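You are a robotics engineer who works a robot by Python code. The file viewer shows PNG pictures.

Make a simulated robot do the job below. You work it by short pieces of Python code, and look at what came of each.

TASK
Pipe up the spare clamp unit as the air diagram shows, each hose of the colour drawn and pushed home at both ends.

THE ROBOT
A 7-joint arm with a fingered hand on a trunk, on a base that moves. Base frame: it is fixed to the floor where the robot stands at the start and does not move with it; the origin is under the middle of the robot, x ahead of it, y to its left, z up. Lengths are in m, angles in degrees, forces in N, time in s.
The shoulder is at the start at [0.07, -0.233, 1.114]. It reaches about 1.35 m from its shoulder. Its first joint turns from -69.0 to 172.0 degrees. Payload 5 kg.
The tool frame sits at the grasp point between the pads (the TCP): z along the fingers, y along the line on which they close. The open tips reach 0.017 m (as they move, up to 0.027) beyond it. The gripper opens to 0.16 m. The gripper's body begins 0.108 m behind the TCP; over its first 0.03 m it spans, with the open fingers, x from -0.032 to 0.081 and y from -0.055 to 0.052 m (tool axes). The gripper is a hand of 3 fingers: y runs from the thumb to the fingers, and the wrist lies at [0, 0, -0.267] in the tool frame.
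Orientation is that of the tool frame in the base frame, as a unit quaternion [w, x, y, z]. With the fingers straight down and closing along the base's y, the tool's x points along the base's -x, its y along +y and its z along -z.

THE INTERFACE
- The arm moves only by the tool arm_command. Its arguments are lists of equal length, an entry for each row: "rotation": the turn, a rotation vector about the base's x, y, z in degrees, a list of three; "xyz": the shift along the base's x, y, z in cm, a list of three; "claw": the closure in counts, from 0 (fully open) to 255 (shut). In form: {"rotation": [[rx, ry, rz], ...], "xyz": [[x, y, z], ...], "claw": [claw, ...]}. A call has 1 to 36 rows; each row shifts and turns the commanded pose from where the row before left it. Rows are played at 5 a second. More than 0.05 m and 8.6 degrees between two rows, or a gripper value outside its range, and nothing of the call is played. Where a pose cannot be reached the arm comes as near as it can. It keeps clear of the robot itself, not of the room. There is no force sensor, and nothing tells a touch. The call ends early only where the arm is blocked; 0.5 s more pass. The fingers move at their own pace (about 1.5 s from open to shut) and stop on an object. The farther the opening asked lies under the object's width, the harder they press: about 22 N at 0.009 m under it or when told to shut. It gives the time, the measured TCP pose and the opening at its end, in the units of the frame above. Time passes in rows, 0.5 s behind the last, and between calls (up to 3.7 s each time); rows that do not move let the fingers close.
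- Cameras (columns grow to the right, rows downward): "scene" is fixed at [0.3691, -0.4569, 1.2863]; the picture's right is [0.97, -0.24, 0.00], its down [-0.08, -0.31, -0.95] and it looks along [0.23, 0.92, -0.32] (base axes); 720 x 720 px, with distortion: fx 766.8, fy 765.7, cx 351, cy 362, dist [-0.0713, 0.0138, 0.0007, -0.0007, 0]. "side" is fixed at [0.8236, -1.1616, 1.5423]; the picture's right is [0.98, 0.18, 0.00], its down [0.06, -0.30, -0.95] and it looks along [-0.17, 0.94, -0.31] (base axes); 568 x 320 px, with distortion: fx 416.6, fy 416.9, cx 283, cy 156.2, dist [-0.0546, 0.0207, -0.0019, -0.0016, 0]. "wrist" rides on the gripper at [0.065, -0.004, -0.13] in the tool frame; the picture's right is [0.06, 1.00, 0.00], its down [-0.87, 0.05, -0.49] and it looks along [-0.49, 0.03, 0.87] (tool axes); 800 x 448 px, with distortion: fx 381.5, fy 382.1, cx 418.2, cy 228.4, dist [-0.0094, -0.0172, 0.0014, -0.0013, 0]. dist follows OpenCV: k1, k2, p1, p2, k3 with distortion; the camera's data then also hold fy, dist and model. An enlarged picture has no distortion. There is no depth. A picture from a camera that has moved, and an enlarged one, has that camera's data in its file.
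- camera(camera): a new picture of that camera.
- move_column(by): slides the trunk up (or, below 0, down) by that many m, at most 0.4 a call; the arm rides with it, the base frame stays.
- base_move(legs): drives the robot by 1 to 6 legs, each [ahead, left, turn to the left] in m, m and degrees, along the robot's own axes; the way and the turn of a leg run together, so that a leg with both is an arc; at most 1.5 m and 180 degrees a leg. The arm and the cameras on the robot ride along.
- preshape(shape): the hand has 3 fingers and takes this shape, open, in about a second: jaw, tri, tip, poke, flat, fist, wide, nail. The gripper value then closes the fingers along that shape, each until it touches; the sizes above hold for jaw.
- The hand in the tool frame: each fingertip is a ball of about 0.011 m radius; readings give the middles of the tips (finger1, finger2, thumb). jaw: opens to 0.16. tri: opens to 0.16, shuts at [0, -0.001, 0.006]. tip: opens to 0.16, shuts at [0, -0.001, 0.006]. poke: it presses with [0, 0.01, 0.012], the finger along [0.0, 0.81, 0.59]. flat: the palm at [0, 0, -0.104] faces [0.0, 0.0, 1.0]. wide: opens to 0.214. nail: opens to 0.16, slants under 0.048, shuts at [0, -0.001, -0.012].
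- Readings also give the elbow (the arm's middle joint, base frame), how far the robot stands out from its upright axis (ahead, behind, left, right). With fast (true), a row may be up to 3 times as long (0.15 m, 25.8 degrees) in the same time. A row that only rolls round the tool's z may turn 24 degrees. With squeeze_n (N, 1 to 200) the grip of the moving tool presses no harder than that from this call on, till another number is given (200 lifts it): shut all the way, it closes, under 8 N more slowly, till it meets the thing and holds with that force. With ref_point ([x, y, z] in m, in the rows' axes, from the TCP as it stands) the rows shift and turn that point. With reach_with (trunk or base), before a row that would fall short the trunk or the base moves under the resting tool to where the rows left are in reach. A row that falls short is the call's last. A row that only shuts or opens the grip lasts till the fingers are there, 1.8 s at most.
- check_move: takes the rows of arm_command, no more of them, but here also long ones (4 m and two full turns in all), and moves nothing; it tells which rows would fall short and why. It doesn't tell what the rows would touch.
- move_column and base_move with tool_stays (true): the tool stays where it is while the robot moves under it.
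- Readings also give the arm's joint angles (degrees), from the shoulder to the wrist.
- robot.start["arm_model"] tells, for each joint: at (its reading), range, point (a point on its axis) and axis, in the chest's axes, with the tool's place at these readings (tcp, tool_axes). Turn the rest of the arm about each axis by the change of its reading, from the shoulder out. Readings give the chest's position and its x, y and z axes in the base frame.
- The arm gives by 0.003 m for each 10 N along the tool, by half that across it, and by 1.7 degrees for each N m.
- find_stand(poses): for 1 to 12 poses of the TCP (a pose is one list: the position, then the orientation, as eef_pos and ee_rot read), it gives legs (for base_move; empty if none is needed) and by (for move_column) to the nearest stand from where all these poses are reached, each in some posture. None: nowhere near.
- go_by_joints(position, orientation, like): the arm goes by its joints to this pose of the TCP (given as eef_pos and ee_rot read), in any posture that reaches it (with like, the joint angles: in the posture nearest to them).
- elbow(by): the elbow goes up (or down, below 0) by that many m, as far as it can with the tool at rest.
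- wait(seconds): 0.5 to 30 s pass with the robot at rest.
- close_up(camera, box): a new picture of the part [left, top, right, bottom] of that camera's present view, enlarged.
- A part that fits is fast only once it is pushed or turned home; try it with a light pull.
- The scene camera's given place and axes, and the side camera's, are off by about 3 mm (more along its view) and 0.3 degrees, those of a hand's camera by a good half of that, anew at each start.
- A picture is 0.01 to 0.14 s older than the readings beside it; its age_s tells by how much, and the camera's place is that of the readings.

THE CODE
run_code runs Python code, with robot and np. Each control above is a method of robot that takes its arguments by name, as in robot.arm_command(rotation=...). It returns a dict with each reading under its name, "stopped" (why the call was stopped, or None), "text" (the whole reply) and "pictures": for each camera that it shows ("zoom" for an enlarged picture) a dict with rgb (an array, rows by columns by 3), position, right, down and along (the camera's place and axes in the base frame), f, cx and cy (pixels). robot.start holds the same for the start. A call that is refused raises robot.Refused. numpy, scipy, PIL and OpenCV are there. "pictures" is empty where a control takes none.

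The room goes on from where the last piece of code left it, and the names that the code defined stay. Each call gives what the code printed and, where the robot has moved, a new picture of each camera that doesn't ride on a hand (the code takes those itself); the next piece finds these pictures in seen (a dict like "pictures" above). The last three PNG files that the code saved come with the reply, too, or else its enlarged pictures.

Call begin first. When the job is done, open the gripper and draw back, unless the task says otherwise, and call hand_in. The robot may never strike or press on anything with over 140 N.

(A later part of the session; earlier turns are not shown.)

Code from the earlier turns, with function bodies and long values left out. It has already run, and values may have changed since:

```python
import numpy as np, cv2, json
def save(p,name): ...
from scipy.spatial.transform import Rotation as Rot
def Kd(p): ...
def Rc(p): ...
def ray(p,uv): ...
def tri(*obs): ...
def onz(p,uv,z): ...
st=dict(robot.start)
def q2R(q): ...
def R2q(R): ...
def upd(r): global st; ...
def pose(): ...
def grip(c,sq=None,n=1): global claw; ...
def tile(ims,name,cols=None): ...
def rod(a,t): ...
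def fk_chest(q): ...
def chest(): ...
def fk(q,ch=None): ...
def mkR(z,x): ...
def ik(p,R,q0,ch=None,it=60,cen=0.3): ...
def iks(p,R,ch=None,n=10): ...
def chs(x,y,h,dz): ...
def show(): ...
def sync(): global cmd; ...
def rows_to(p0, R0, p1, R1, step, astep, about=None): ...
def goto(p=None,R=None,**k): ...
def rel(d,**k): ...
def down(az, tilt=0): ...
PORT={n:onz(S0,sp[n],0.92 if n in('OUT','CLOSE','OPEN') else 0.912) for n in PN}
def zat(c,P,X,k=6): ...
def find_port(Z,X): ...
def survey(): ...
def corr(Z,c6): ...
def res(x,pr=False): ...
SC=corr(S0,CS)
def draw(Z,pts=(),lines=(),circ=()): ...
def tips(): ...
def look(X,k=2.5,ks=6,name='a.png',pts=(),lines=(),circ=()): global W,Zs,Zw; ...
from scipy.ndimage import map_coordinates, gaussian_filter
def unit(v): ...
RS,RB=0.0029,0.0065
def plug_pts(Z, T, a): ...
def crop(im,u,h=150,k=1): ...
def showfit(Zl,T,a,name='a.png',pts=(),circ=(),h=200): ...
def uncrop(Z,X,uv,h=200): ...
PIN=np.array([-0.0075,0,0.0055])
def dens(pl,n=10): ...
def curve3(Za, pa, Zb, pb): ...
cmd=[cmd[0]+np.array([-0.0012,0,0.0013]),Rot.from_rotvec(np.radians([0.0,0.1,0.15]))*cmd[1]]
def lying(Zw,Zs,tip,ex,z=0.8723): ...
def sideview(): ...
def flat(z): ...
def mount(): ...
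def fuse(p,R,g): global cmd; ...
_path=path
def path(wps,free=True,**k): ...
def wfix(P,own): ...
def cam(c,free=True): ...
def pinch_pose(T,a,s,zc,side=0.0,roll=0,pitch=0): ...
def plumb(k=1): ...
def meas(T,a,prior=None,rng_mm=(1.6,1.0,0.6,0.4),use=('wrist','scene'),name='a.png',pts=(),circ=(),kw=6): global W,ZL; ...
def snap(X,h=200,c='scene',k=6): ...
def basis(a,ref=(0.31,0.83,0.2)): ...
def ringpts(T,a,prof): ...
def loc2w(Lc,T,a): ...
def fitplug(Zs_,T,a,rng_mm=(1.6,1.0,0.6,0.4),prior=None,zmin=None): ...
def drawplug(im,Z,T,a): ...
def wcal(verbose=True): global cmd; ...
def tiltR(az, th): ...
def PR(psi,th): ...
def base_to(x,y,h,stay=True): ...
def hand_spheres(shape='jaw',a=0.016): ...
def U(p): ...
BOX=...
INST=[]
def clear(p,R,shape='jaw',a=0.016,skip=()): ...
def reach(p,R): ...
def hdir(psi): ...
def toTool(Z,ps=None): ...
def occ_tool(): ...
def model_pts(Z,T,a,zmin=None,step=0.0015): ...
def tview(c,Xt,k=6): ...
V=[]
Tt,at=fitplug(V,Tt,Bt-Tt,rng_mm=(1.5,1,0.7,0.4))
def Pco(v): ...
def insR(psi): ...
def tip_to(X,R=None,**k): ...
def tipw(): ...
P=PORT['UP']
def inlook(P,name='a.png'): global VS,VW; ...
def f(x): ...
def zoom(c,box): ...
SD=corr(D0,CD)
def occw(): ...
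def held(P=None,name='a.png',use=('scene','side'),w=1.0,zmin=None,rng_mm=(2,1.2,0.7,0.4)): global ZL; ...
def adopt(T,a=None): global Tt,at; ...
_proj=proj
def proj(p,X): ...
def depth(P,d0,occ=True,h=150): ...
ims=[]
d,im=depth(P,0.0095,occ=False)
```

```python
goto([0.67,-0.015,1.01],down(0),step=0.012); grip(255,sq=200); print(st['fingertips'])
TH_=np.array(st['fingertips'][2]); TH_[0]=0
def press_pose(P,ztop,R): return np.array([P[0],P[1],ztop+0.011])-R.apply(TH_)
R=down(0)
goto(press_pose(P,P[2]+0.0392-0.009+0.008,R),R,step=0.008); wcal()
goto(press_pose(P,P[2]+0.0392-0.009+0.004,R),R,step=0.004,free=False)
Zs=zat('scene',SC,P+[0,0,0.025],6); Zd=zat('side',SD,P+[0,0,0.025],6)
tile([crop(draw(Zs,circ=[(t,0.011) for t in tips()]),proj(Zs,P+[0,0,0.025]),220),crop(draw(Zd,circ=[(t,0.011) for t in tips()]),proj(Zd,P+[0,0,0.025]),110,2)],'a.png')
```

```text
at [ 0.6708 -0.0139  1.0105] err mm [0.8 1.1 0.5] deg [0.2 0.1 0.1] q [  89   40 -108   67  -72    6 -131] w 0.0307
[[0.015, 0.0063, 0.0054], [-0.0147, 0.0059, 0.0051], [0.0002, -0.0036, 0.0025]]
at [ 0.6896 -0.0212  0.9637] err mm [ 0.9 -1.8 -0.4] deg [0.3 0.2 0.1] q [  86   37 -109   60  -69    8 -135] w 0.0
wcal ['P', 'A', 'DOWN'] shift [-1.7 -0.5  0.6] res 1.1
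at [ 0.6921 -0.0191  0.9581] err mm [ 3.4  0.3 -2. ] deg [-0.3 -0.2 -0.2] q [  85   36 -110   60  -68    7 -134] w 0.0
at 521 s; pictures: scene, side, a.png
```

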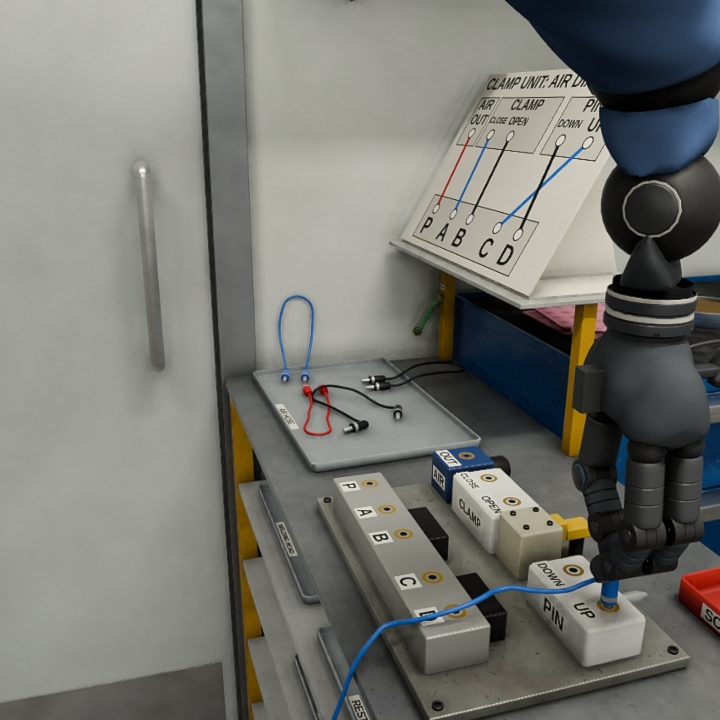

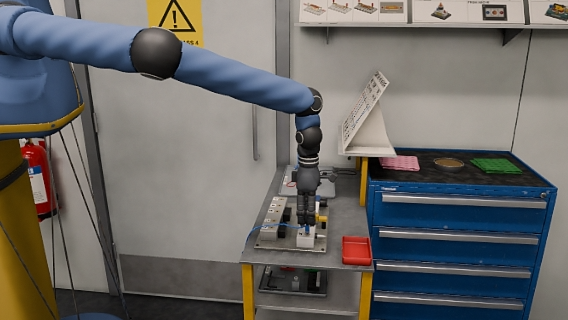

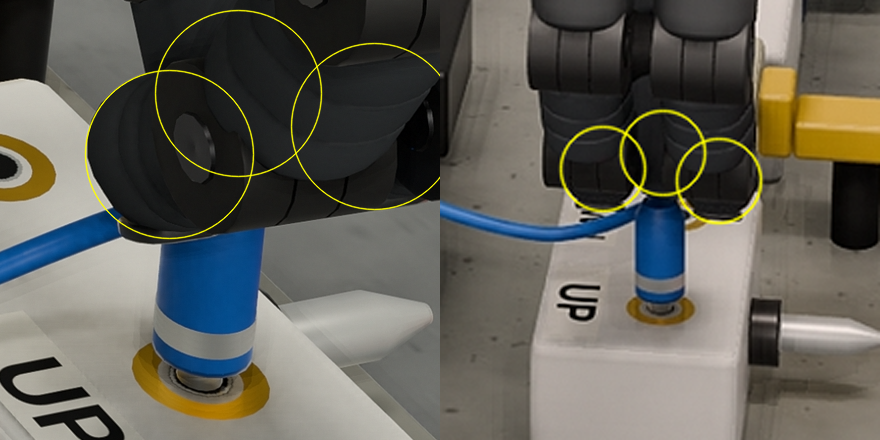

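```python
def settle(n=4,ax=(0,0,1)):
    global cmd
    es=[];rs=[]
    for i in range(n):
        _path([(cmd[0]+np.array(ax)*0.0006*(1 if i%2==0 else -1),None)],check=False,verbose=False)
        p,R=pose(); es.append(p-cmd[0]); rs.append((R*cmd[1].inv()).as_rotvec())
        Pw=robot.camera(camera='wrist')['pictures']['wrist']; mp,mR=mount(); Rt=Rot.from_matrix(Rc(Pw).T)*mR.inv()
        es.append(Pw['position']-cmd[1].apply(mp)-cmd[0]); rs.append((Rt*cmd[1].inv()).as_rotvec())
    e=np.mean(es,0); cmd=[cmd[0]+e,Rot.from_rotvec(np.mean(rs,0))*cmd[1]]; print('settle',np.round(e*1000,1),'sd',np.round(np.std(es,0)*1000,1))
rel([0,0,0.003],free=False,verbose=False); settle()
z0=P[2]+0.0392-0.009
goto(press_pose(P,z0+0.003,R),R,step=0.003,free=False)
ims=[]; d=0.009
for over in (0.003,0.007,0.011,0.015):
    goto(press_pose(P,z0-over,R),step=0.002,free=False); print(st['fingertips'])
    d,im=depth(P,min(d+0.001,0.013)); ims.append(im)
    if d>0.0124: break
tile(ims,'a.png')
```

```text
settle [ 0.7  0.5 -0.8] sd [1.  0.4 0.8]
at [ 0.6886 -0.0195  0.9582] err mm [-0.1 -0.1 -0.9] deg [0.2 0.2 0. ] q [  85   37 -109   60  -68    8 -135] w 0.0
at [ 0.6898 -0.0177  0.9581] err mm [1.1 1.7 5. ] deg [0.3 0.1 0. ] q [  85   36 -109   59  -68    8 -135] w 0.0
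[[0.0148, 0.0055, 0.0053], [-0.0149, 0.005, 0.0048], [-0.0001, -0.0032, 0.0028]]
depth 9.2 lean [-0.5  1.1]
at [ 0.69   -0.018   0.9525] err mm [1.3 1.4 3.4] deg [0.3 0.1 0.1] q [  85   36 -110   59  -68    8 -135] w 0.0
[[0.0148, 0.0055, 0.0053], [-0.0149, 0.005, 0.0048], [-0.0001, -0.0032, 0.0028]]
depth 9.8 lean [1.4 1.7]
at [ 0.6897 -0.0175  0.952 ] err mm [1.  1.9 6.9] deg [0.5 0.  0. ] q [  85   36 -109   59  -68    8 -135] w 0.0
[[0.0148, 0.0055, 0.0053], [-0.0149, 0.005, 0.0048], [-0.0006, -0.002, 0.0026]]
depth 10.9 lean [3.9 7.6]
at [ 0.6897 -0.0178  0.9523] err mm [ 1.   1.6 11.2] deg [0.5 0.1 0. ] q [  84   36 -109   58  -68    8 -135] w 0.0
[[0.0148, 0.0055, 0.0053], [-0.0144, 0.0045, 0.0059], [-0.0006, -0.002, 0.0026]]
depth 11.6 lean [ 1.4 -1.1]
at 534 s; pictures: scene, side, a.png
```

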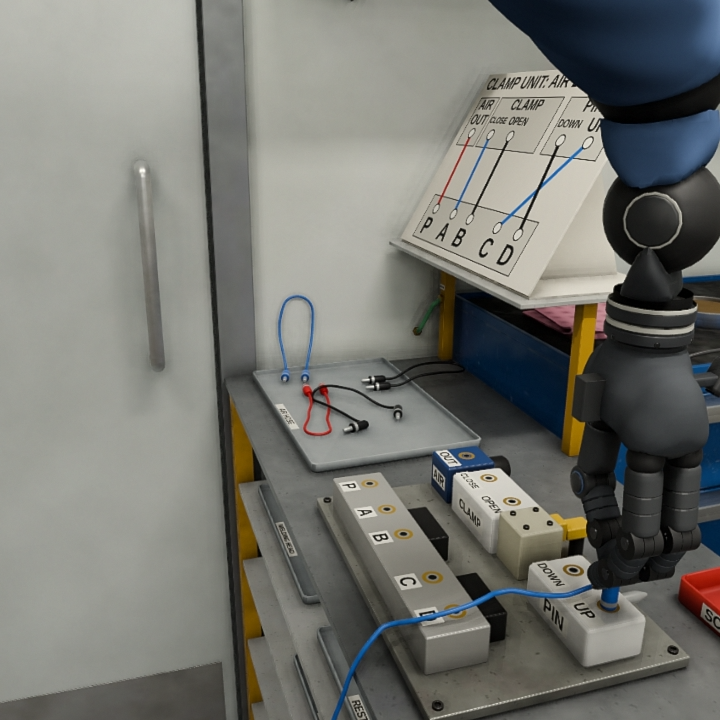

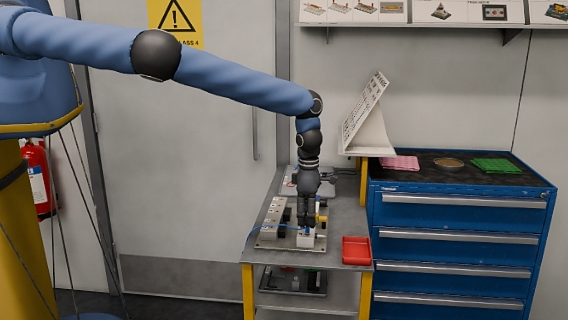

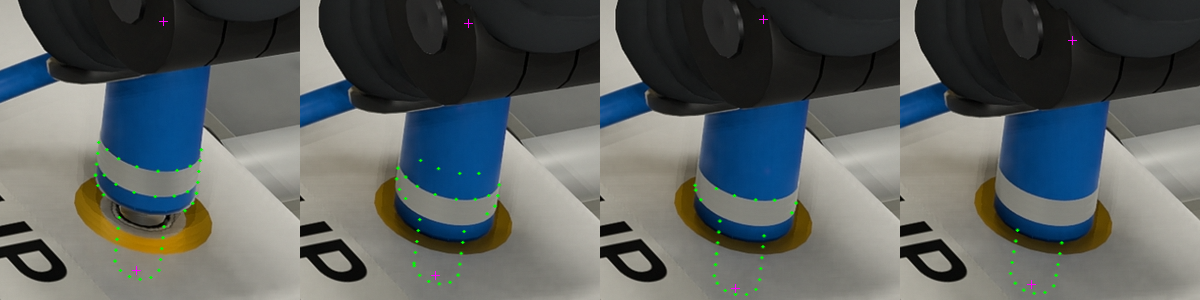

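```python
rel([0,0,0.02],step=0.004); rel([0,0,0.04])
def depth(P,d0=None,occ=True,h=150):
    Z=zat('scene',SC,P+[0,0,0.012],6); im=gaussian_filter(Z['rgb'].astype(float),(0.7,0.7,0))
    v=Z['position']-P; v[2]=0; v=unit(v); n=np.cross([0,0,1.],v)
    zs=np.arange(-0.001,0.022,0.0001); prof=[]
    for ph in np.radians([-45,-30,-15,0,15,30]):
        u=proj(Z,np.array([P+RB*(v*np.cos(ph)+n*np.sin(ph))+[0,0,z] for z in zs]))
        c=np.stack([map_coordinates(im[...,k],[u[:,1],u[:,0]],order=1) for k in range(3)],-1)
        prof.append(np.sqrt(c.min(1)))
    p=np.median(prof,0); best=max((min(p[i+4:i+36].mean()-p[i-14:i-4].mean(),p[i+4:i+36].mean()-p[i+44:i+54].mean())+0.5*((p[i+3]-p[i-3])+(p[i+37]-p[i+43])),zs[i]) for i in range(15,len(zs)-55))
    d=0.0164-best[1]; print('depth %.1f (score %.1f)'%(d*1000,best[0]))
    return d,crop(drawplug(Z['rgb'].copy(),Z,P-[0,0,d],np.array([0,0,1.])),proj(Z,P+[0,0,0.01]),h)
d,im=depth(P); INST.append('UP')
grip(203,sq=22)
path([([0.55,0.02,1.02],PR(-10,25)),([0.41,0.06,0.95],PR(-25,45))],step=0.015)
goto([0.41,0.07,0.81],PR(-25,50),step=0.012); print(st['elbow'])
W=cam('wrist'); Zd=zat('side',SD,[0.48,0.02,0.79],6)
tile([W,Zd,im],'a.png')
```

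```text
at [ 0.6902 -0.0174  0.9612] err mm [1.5 2.  0.1] deg [0.1 0.2 0. ] q [  85   37 -109   60  -69    8 -135] w 0.0
at [ 0.6891 -0.0179  1.0014] err mm [-0.1  0.8  0.3] deg [ 0.2  0.  -0. ] q [  88   38 -109   62  -71    8 -134] w 0.0
depth 13.6 (score 15.6)
at [0.4109 0.0572 0.9505] err mm [ 0.9 -2.8  0.5] deg [-0.1 -0.   0.1] q [  95   12 -144  114  -81  -40  -48] w 0.0323
at [0.4091 0.0695 0.8093] err mm [-0.9 -0.5 -0.7] deg [0.1 0.1 0.1] q [  81    7 -147   97  -81  -46  -47] w 0.0323
[0.34, 0.024, 1.4001]
at 548 s; pictures: scene, side
```

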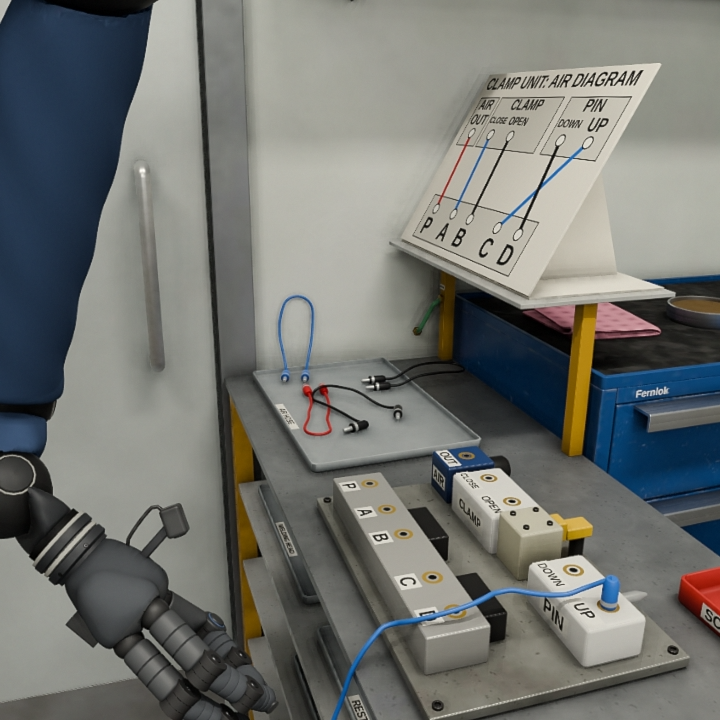

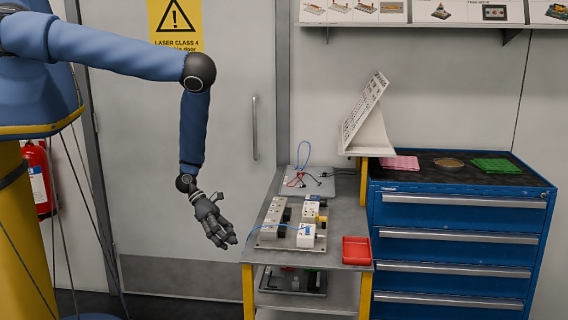

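View /workdir/runs/start0/a.png

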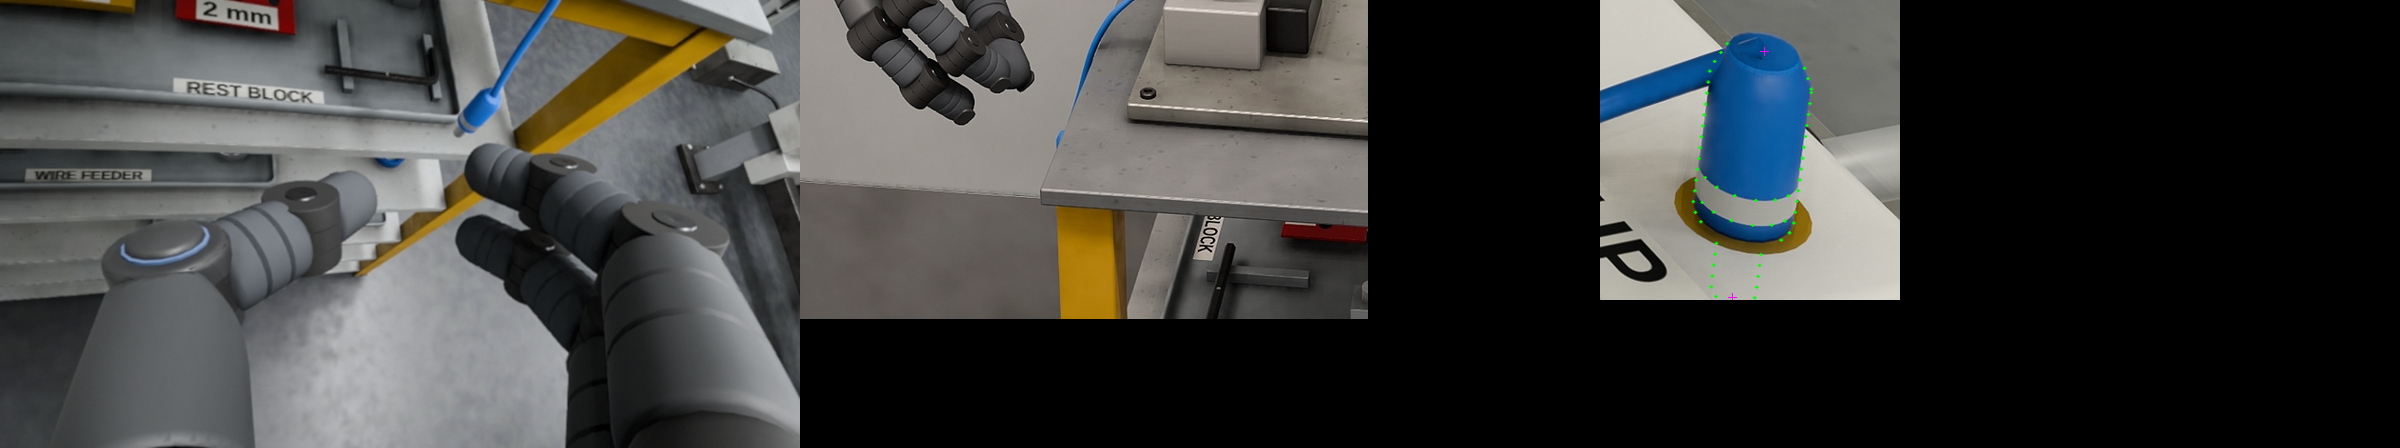

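```python
W1=W; X0=np.array([0.482,0.01,0.77]); o_,v_=ray(W1,(478,110)); X0=o_+v_*(0.484-o_[0])/v_[0]; print(X0)
Za=zat('wrist',W1,X0,4)
base_to(-0.34,-0.03,20)
goto([0.425,0.0,0.80],PR(-5,52),step=0.01); settle(2)
W2=cam('wrist'); Zb=zat('wrist',W2,X0,4)
print(proj(W2,X0)); tile([W2,Zb],'a.png')
```

```text
[0.484  0.0104 0.7717]
base [-0.3371, -0.0267, 20.3] tool err [-0.8  0.  -1.2] q [  79.    0. -142.   89.  -83.  -41.  -50.] elbow [0.3145, -0.0146, 1.3869]
at [0.4247 0.0003 0.8006] err mm [-0.3  0.3  0.6] deg [ 0.1  0.3 -0.1] q [  80   12 -146  100  -68  -65  -71] w 0.0323
settle [ 0.4 -1.6  0.4] sd [0.3 0.5 0.5]
[401.7239 116.3433]
at 554 s; pictures: scene, side, a.png
```

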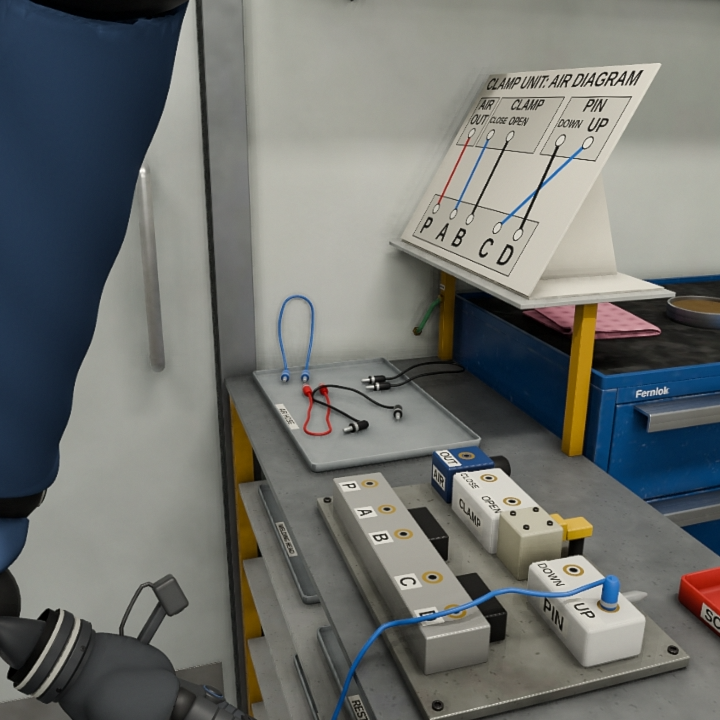

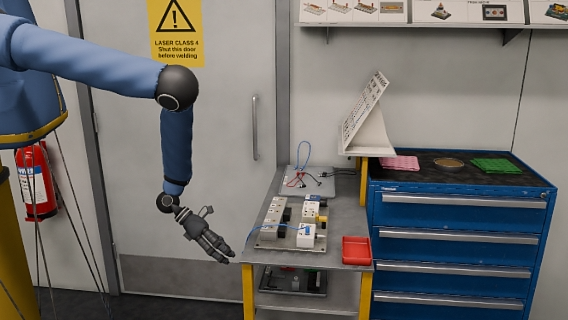

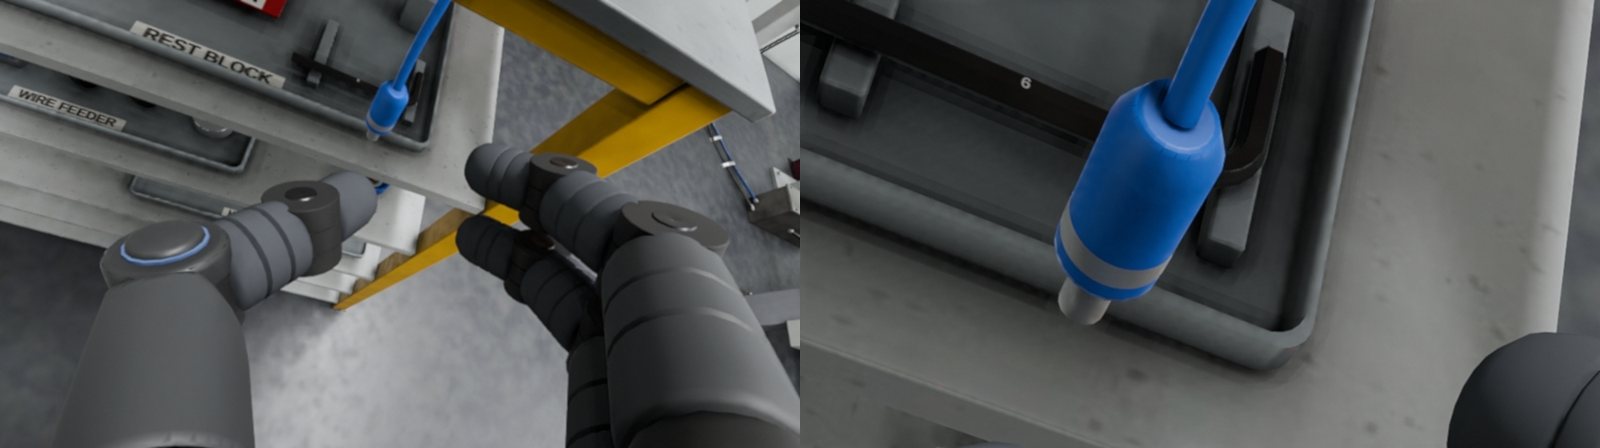

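```python
X,e=tri((W1,(478,110)),(W2,(387,107))); print(X,e)
TH,aH=fitplug([Za,Zb],X-[0,0,0.025],np.array([0,0,1.]),rng_mm=(3,3,2,1.2,0.7,0.4),prior=plumb(1)); print(TH,aH)
showfit([Za,Zb],TH,aH,h=170)
UT2=unit([-0.48,0.872,0.085]); Z2=unit(np.array([0,0,1.])-UT2*UT2[2]); XT2=np.cross(UT2,Z2); PIN2=np.array([-0.0075,0.0005,0.006])
def PR2(psi,th):
    h=hdir(psi);up=np.array([0,0,1.]);t=np.radians(th)
    z=np.sin(t)*h-np.cos(t)*up; f=np.cos(t)*h+np.sin(t)*up; u=np.cross(z,f)
    return Rot.from_matrix(np.array([f,u,z]).T@np.array([XT2,UT2,Z2]))
BOX['leg']=([-0.078,-0.262,0.0],[-0.04,-0.215,0.86])
def scan(TH,s=0.03,psis=(-10,-20,-30,-40),ths=(45,50,55,60)):
  for psi in psis:
    row=[]
    for th in ths:
        R=PR2(psi,th); p=TH+[0,0,s]-R.apply(PIN2); c=clear(p,R,a=0.027); k=list(c)[0]
        row.append('%d:%s %.0f %s'%(th,k,c[k],'ok' if reach(p,R) else 'NO'))
    print(psi,row)
scan(TH)
```

```text
[0.4738 0.0204 0.786 ] [0.0001 0.0001]
[0.4728 0.0205 0.7611] [-0.0021  0.0017  1.    ]
-10 ['45:rail -6 ok', '50:rail -4 ok', '55:rail -1 ok', '60:rail -0 ok']
-20 ['45:rail -2 ok', '50:rail -0 ok', '55:rail 1 ok', '60:rail 2 ok']
-30 ['45:rail 2 ok', '50:rail 3 ok', '55:rail 4 ok', '60:rail 5 ok']
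-40 ['45:rail 6 ok', '50:rail 6 ok', '55:rail 7 ok', '60:rail 8 ok']
at 554 s; pictures: scene, side, a.png
```

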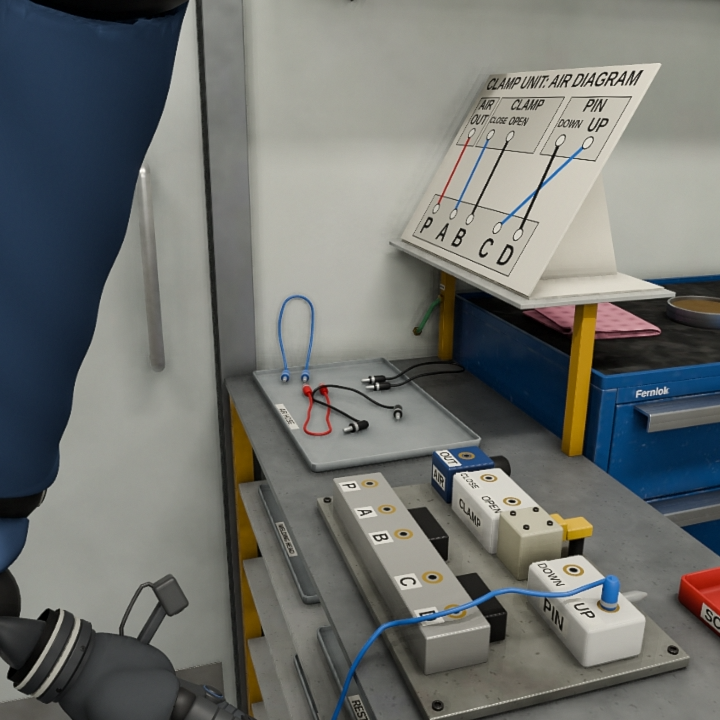

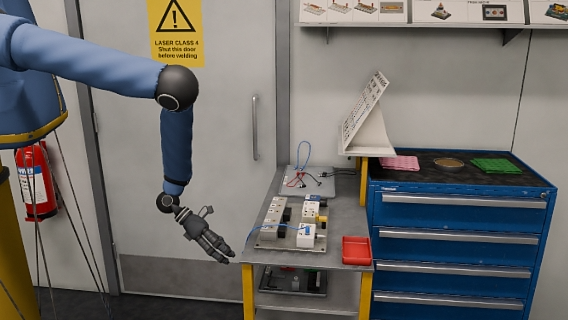

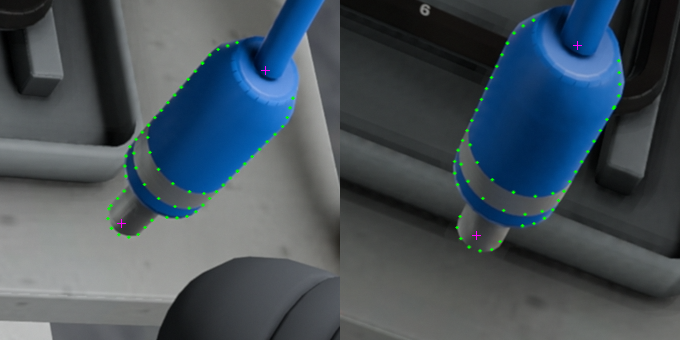

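```python
def refit_xy(TH,k=4):
    W=cam('wrist'); Z=toTool(zat('wrist',W,TH+[0,0,0.025],k)); Zw=zat('wrist',W,TH+[0,0,0.025],k); Zw['occ']=occw(); z0=TH[2]
    T,a=fitplug([Zw],TH,np.array([0,0,1.]),rng_mm=(3,2,1.2,0.7,0.4),prior=lambda T,a:np.r_[np.tile(a[:2]*2,60),np.tile((T[2]-z0)*60,200)])
    print('refit',np.round((T-TH)*1000,1)); return T,crop(drawplug(draw(Zw,pts=[cmd[0]+cmd[1].apply(PIN2)]),Zw,T,a),proj(Zw,T+[0,0,0.025]),170)
def grasp_hanging(TH,psi,th,s=0.030):
    R=PR2(psi,th); h=hdir(psi); ims=[]
    pp=lambda T:T+[0,0,s]-R.apply(PIN2)
    goto(pp(TH)-0.045*h,R,step=0.01,astep=3); settle(2)
    TH,im=refit_xy(TH); ims.append(im)
    goto(pp(TH)+R.apply(UT2)*0.002,step=0.005); upd(robot.wait(seconds=1)); settle(2)
    TH,im=refit_xy(TH); ims.append(im)
    goto(pp(TH),step=0.003,free=False)
    grip(222); grip(255,sq=6); print(st['fingertips'])
    grip(255,sq=14,n=4); print(st['fingertips'])
    rel(-0.03*h+[-0.015,0,0.012],step=0.008); print(st['fingertips'])
    W=cam('wrist'); X=cmd[0]+cmd[1].apply(PIN2); Z=zat('wrist',W,X,3); ims.append(crop(Z['rgb'],proj(Z,X),170))
    tile(ims,'a.png')
    global Tt,at
    at=R.inv().apply([0,0,1.]); Tt=PIN2+[0,0.0015,0]-at*s
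grasp_hanging(TH,-38,48)
```

```text
at [0.4404 0.0543 0.7989] err mm [ 0.2  2.6 -0.6] deg [ 0.  -0.5  0.2] q [  78    0 -138   77  -84  -27  -55] w 0.0323
settle [-1.   0.8  0.1] sd [1.2 0.8 0.8]
refit [-1.9  0.4  0.1]
at [0.4736 0.0225 0.7984] err mm [ 1.1 -0.4 -1.2] deg [-0.1 -0.   0.1] q [  78    3 -139   76  -81  -28  -59] w 0.0323
settle [-0.2 -1.2 -0.3] sd [0.8 0.6 0.6]
refit [-0.5 -0.7  0.1]
at [0.4747 0.0241 0.7999] err mm [1.5 0.4 0.1] deg [-0.   0.1  0.1] q [  78    3 -139   76  -81  -28  -59] w 0.0323
[[0.0157, 0.0083, 0.0049], [-0.0145, 0.0131, 0.0069], [0.0006, -0.0137, 0.0042]]
[[0.0154, 0.0028, 0.0023], [-0.0151, 0.014, 0.0068], [0.0003, -0.0119, 0.0046]]
at [0.4367 0.0432 0.8129] err mm [2.1 1.  1.1] deg [ 0.1 -0.   0.1] q [  79    1 -140   80  -84  -26  -54] w 0.0029
[[0.0154, 0.0028, 0.0023], [-0.0151, 0.014, 0.0068], [0.0003, -0.0119, 0.0046]]
at 568 s; pictures: scene, side, a.png
```

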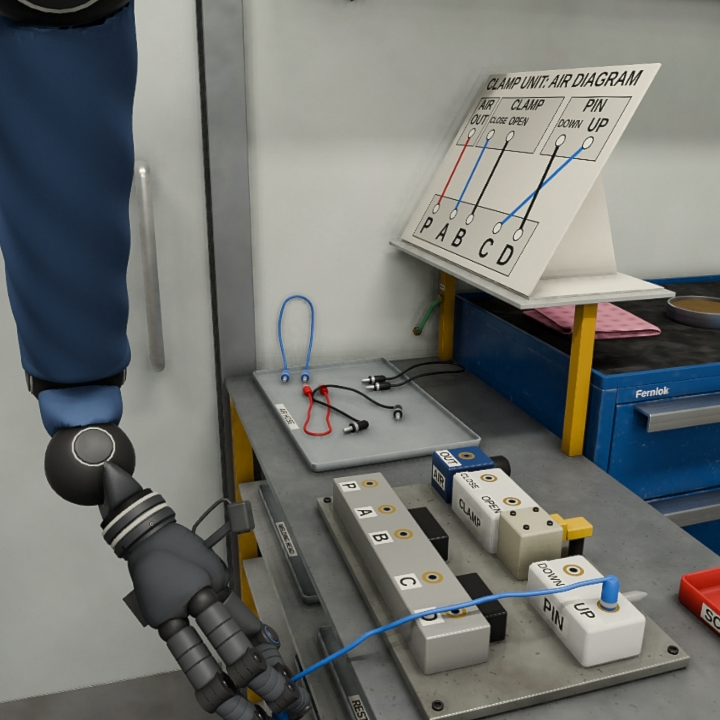

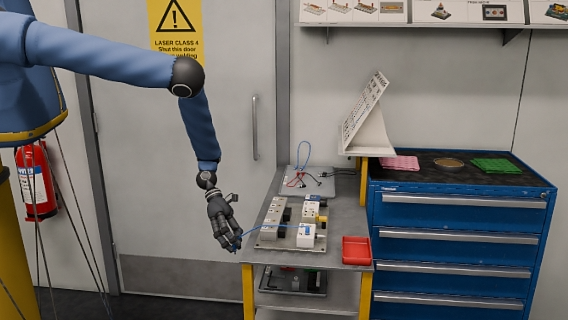

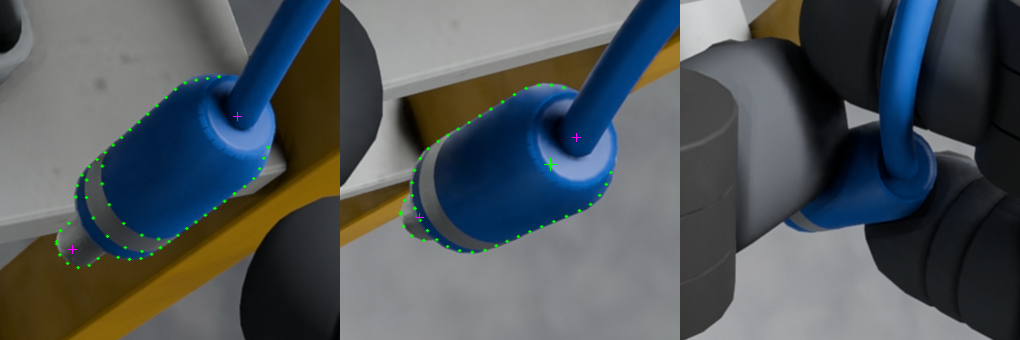

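```python
tip_to([0.445,0.035,0.87],step=0.008); tip_to([0.50,0.04,0.96],PR2(-15,45),step=0.01,astep=3)
base_to(-0.34,0.07,20)
def inhand(X,views=((-5,40),(35,35)),name='a.png'):
    global Tt,at,V
    V=[]
    for psi,th in views:
        tip_to(X,PR2(psi,th),step=0.01,astep=3,verbose=False); settle(2); V.append(tview('scene',Tt+at*0.012))
    VW=tview('wrist',PIN,4)
    T0_,a0=Tt,at
    T,a=fitplug(V,Tt,at,rng_mm=(4,3,2,1.5,1,0.7,0.4))
    print('shift',np.round((T-T0_)*1000,1),'turn',np.degrees(np.arccos(a@a0)).round(1),'s',round((PIN2-T)@a,4),'tilt',np.degrees(np.arccos(-a[2])).round(1))
    showfit(V+[VW],T,a,name,h=190); Tt,at=T,a
inhand([0.55,0.06,1.0])
```

```text
at [0.4494 0.041  0.9085] err mm [1.4 1.1 0.6] deg [-0.5  0.1 -0.1] q [  91    0 -143   91  -82  -18  -50] w 0.0026
at [0.5036 0.0453 0.9977] err mm [ 0.5  0.1 -0.1] deg [-0.2  0.1 -0.1] q [ 100   10 -142  103  -73  -33  -73] w 0.0026
base [-0.3399, 0.0724, 20.1] tool err [0.7 0.9 0.3] q [ 102.   17. -146.  109.  -69.  -38.  -75.] elbow [0.3616, -0.0768, 1.6107]
settle [-0.3  0.6 -0.7] sd [0.5 0.6 0.7]
settle [0.5 0.3 0.3] sd [0.1 0.2 1.5]
shift [-0.8 -3.9  0.3] turn 19.9 s 0.0298 tilt 65.4
at 586 s; pictures: scene, side, a.png
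```

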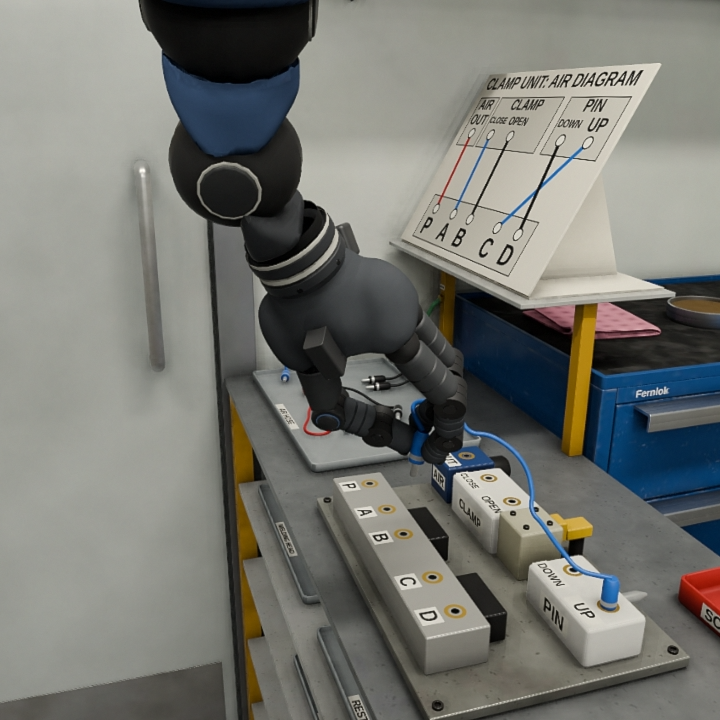

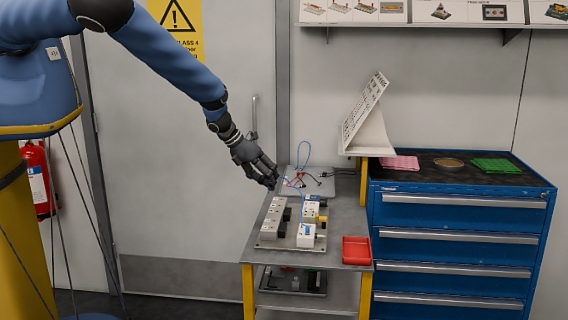

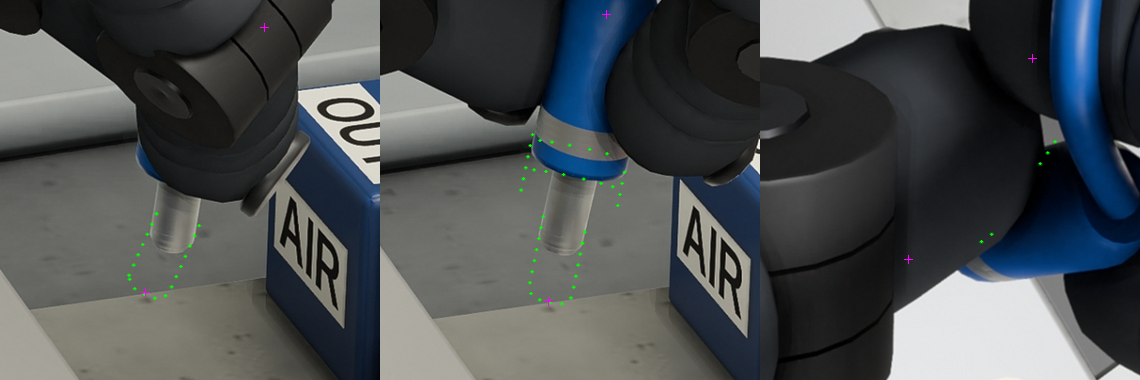

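```python
import inspect
c0=Tt+at*0.015
u0=uncrop(V[0],c0,(171,246),h=190); u1=uncrop(V[1],c0,(181,249),h=190)
Ttri=tri((V[0],u0),(V[1],u1))
print(Ttri, Tt, at)
ag=PR2(-38,48).inv().apply([0,0,1.])
Ttri=np.array(Ttri if not isinstance(Ttri,tuple) else Ttri[0])
T,a=fitplug(V,Ttri,ag,rng_mm=(2,1.5,1,0.7,0.4))
print(T,a,ag,(PIN2-T)@a, np.degrees(np.arccos(a@ag)))
showfit(V,T,a,'a.png',h=190)
```

```text
(array([-0.0206, -0.0118,  0.024 ]), array([0., 0.])) [-0.027  -0.0141  0.0263] [ 0.8484  0.3262 -0.417 ]
[-0.0205 -0.0122  0.0241] [ 0.5066  0.4854 -0.7126] [ 0.6236  0.4082 -0.6667] 0.02561214833614332 8.455975956485304
at 586 s; pictures: a.png
```

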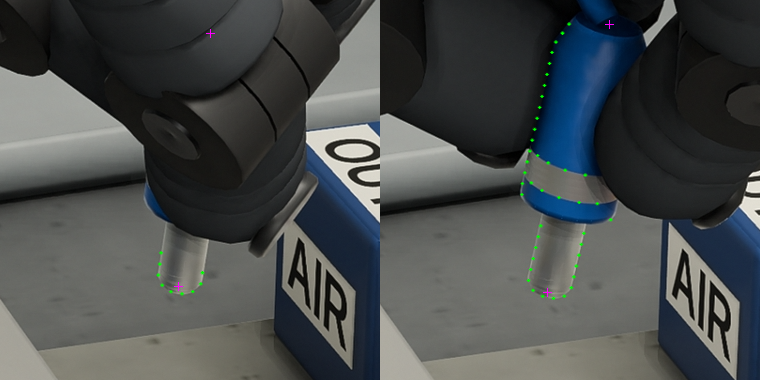

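```python
Tt,at=T,a
P=PORT['C']
for psi in (-40,-30,-20,-10,0,10,20):
    R=insR(psi); p=P-[0,0,0.0085]-R.apply(Tt)
    print(psi, clear(p,R,a=0.002), reach(p,R), np.round(R.apply([0,0,1.]),2), [np.round((p+R.apply(t)-P)*1000,1) for t in st['fingertips']])
print(st['fingertips'], tipw(), cmd[1].apply(at))
print(BOX)
look(np.array([0.62,0.04,0.95]),1.5,2.5)
```

```text
-40 {'manifold': np.float64(2.9), 'plate': np.float64(42.4), 'top': np.float64(51.4)} True [ 0.54 -0.45 -0.71] [array([17.1,  3.9, 32.5]), array([ -7.1, -13.9,  19.2]), array([ 6.9, 12.7, 16. ])]
-30 {'manifold': np.float64(2.9), 'plate': np.float64(42.4), 'top': np.float64(51.4)} True [ 0.61 -0.35 -0.71] [array([16.1,  6.8, 32.5]), array([ -4.5, -14.9,  19.2]), array([ 4.6, 13.7, 16. ])]
-20 {'manifold': np.float64(2.9), 'plate': np.float64(42.4), 'top': np.float64(51.4)} True [ 0.66 -0.24 -0.71] [array([14.7,  9.5, 32.5]), array([ -1.9, -15.5,  19.2]), array([ 2.2, 14.3, 16. ])]
-10 {'manifold': np.float64(2.9), 'plate': np.float64(42.4), 'top': np.float64(51.4)} True [ 0.69 -0.12 -0.71] [array([12.8, 11.9, 32.5]), array([  0.9, -15.6,  19.2]), array([-0.3, 14.4, 16. ])]
0 {'manifold': np.float64(2.9), 'plate': np.float64(42.4), 'top': np.float64(51.4)} True [ 0.7  -0.   -0.71] [array([10.6, 14. , 32.5]), array([  3.5, -15.2,  19.2]), array([-2.8, 14.1, 16. ])]
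10 {'manifold': np.float64(2.9), 'plate': np.float64(42.4), 'top': np.float64(51.4)} True [ 0.69  0.12 -0.71] [array([ 8. , 15.6, 32.5]), array([  6.1, -14.4,  19.2]), array([-5.3, 13.4, 16. ])]
20 {'manifold': np.float64(2.9), 'plate': np.float64(42.4), 'top': np.float64(51.4)} False [ 0.66  0.24 -0.71] [array([ 5.1, 16.7, 32.5]), array([  8.5, -13.1,  19.2]), array([-7.5, 12.3, 16. ])]
[[0.0154, 0.0028, 0.0023], [-0.0151, 0.014, 0.0068], [0.0003, -0.0119, 0.0046]] [0.5502 0.0656 1.0043] [ 0.1824 -0.0191  0.983 ]
{'top': ([-0.083, -0.26, 0.853], [0.32, 0.62, 0.862]), 'rail': ([-0.076, -0.26, 0.826], [-0.04, 0.62, 0.86]), 'tier': ([-0.08, -0.26, 0.674], [0.3, 0.6, 0.686]), 'manifold': ([-0.033, -0.144, 0.86], [0.021, 0.128, 0.9105]), 'clamp': ([0.086, -0.012, 0.86], [0.139, 0.087, 0.9185]), 'air': ([0.084, 0.095, 0.86], [0.14, 0.146, 0.9185]), 'head': ([0.088, -0.055, 0.86], [0.14, -0.011, 0.929]), 'pin': ([0.084, -0.175, 0.86], [0.138, -0.078, 0.9125]), 'arm': ([0.13, -0.045, 0.86], [0.18, -0.02, 0.915]), 'plate': ([-0.043, -0.178, 0.86], [0.18, 0.16, 0.871]), 'tray1': ([-0.058, -0.2, 0.68], [0.3, 0.6, 0.7]), 'leg': ([-0.078, -0.262, 0.0], [-0.04, -0.215, 0.86])}
at 590 s; pictures: scene, side, a.png
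```

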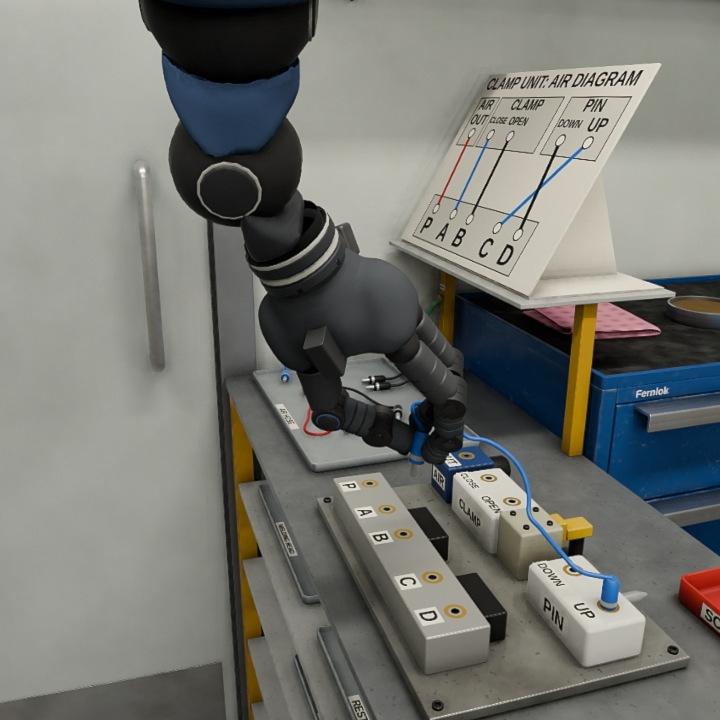

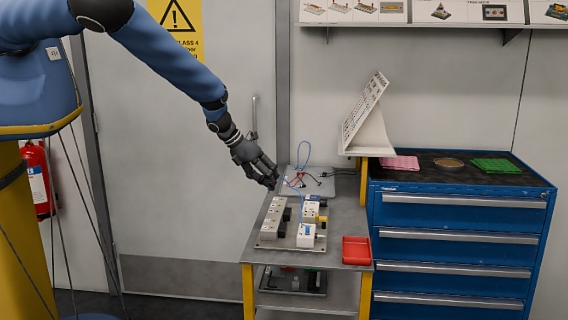

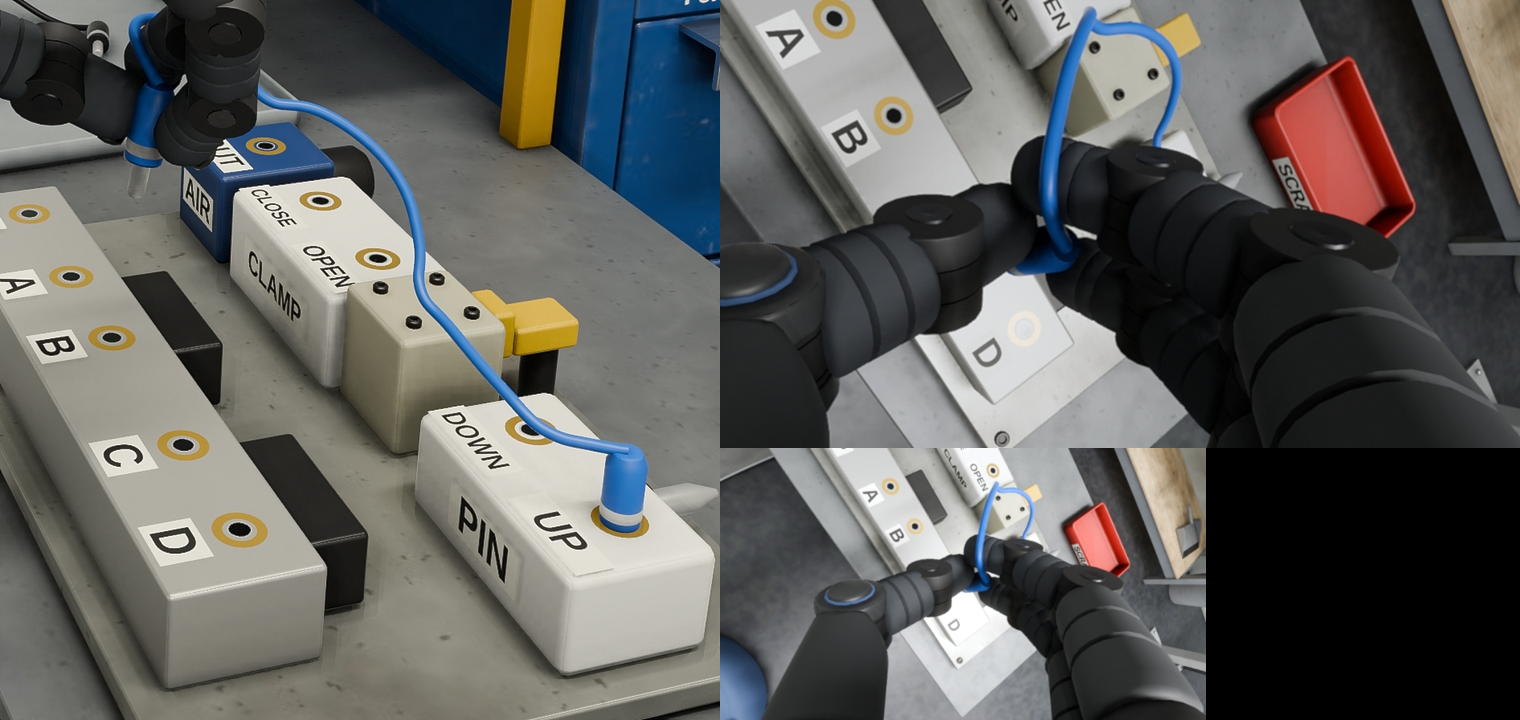

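```python
R=insR(5)
tip_to(P+[0,0,0.06],R,step=0.01,astep=3); 
tip_to(P+[0,0,0.006],R,step=0.008,astep=3); settle(2)
T,a=held(P,name='b.png')
Zs,Zw,Zd=inlook(P,'a.png')
```

```text
at [0.5675 0.0649 1.0047] err mm [0.3 0.7 0.9] deg [-0.2  0.1 -0.1] q [  97   42 -132  110  -41  -50 -152] w 0.0025
at [0.5686 0.063  0.9492] err mm [ 1.4 -1.2 -0.6] deg [-0.3  0.1 -0. ] q [  92   40 -133  106  -34  -52 -155] w 0.0025
settle [-0.3 -0.1 -0.7] sd [0.6 0.8 0.5]
tip-pred [-0.1 -2.2  1.4] tip-port [ 0.1 -2.9  6.5] lean deg [1.1 1.6]
at 598 s; pictures: scene, side, b.png, a.png
```

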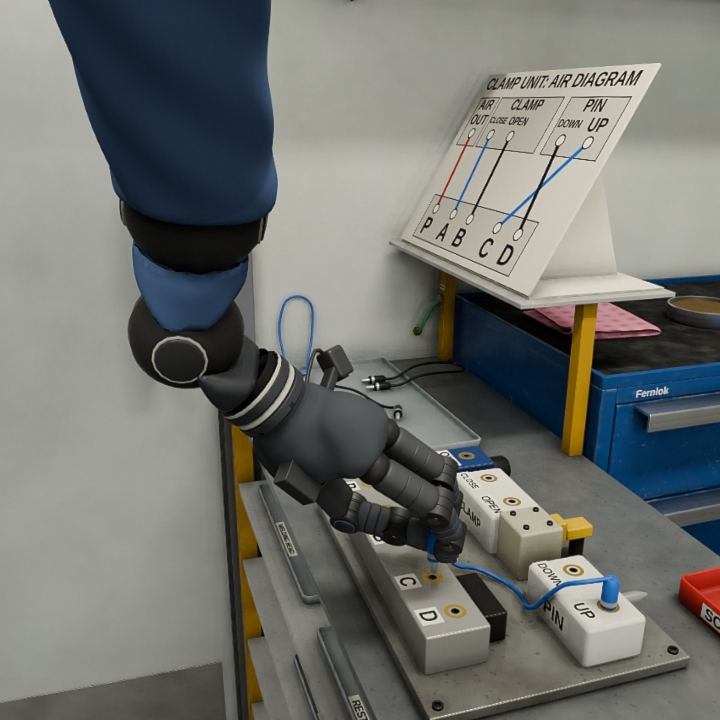

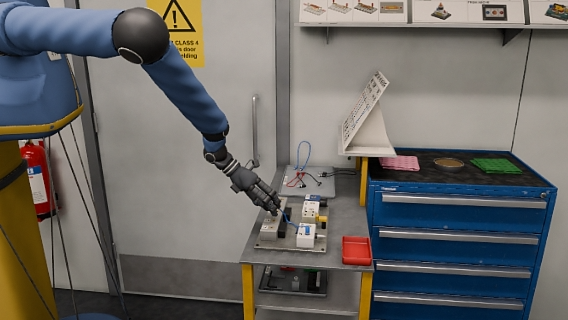

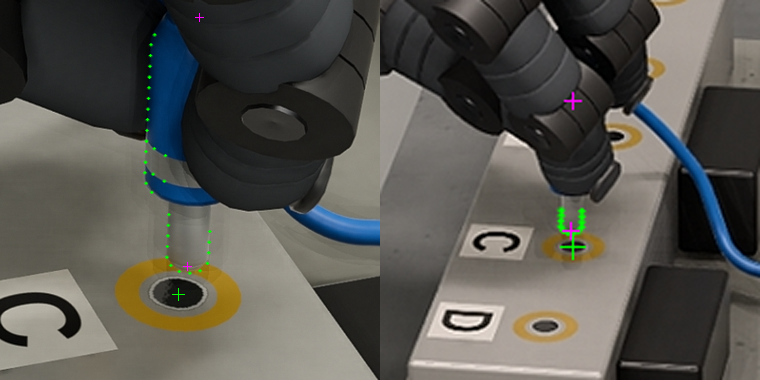

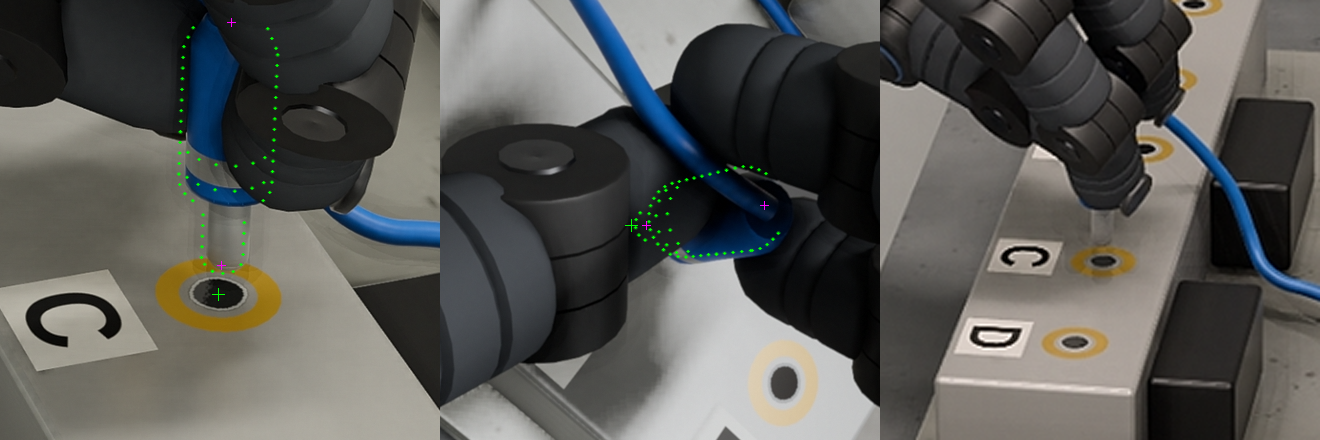

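```python
T,a=held(P,name=None,use=('scene','side','wrist'))
adopt(T)
tip_to(P+[0,0,0.002],step=0.003,free=False); settle(2)
T,a=held(P,name='b.png',use=('scene','side','wrist'))
Zs,Zw,Zd=inlook(P,'a.png')
```

```text
tip-pred [-0.1 -2.1  1.4] tip-port [ 0.1 -2.8  6.5] lean deg [1.1 1.4]
at [0.5669 0.0676 0.9442] err mm [-0.4  1.2 -0.2] deg [-0.1  0.   0. ] q [  92   40 -133  105  -34  -52 -155] w 0.0025
settle [-0.4  1.  -0.4] sd [0.  0.3 0.3]
tip-pred [ 0.4 -0.   0.2] tip-port [-0.1  0.9  1.8] lean deg [0.9 0.9]
at 600 s; pictures: scene, side, b.png, a.png
```

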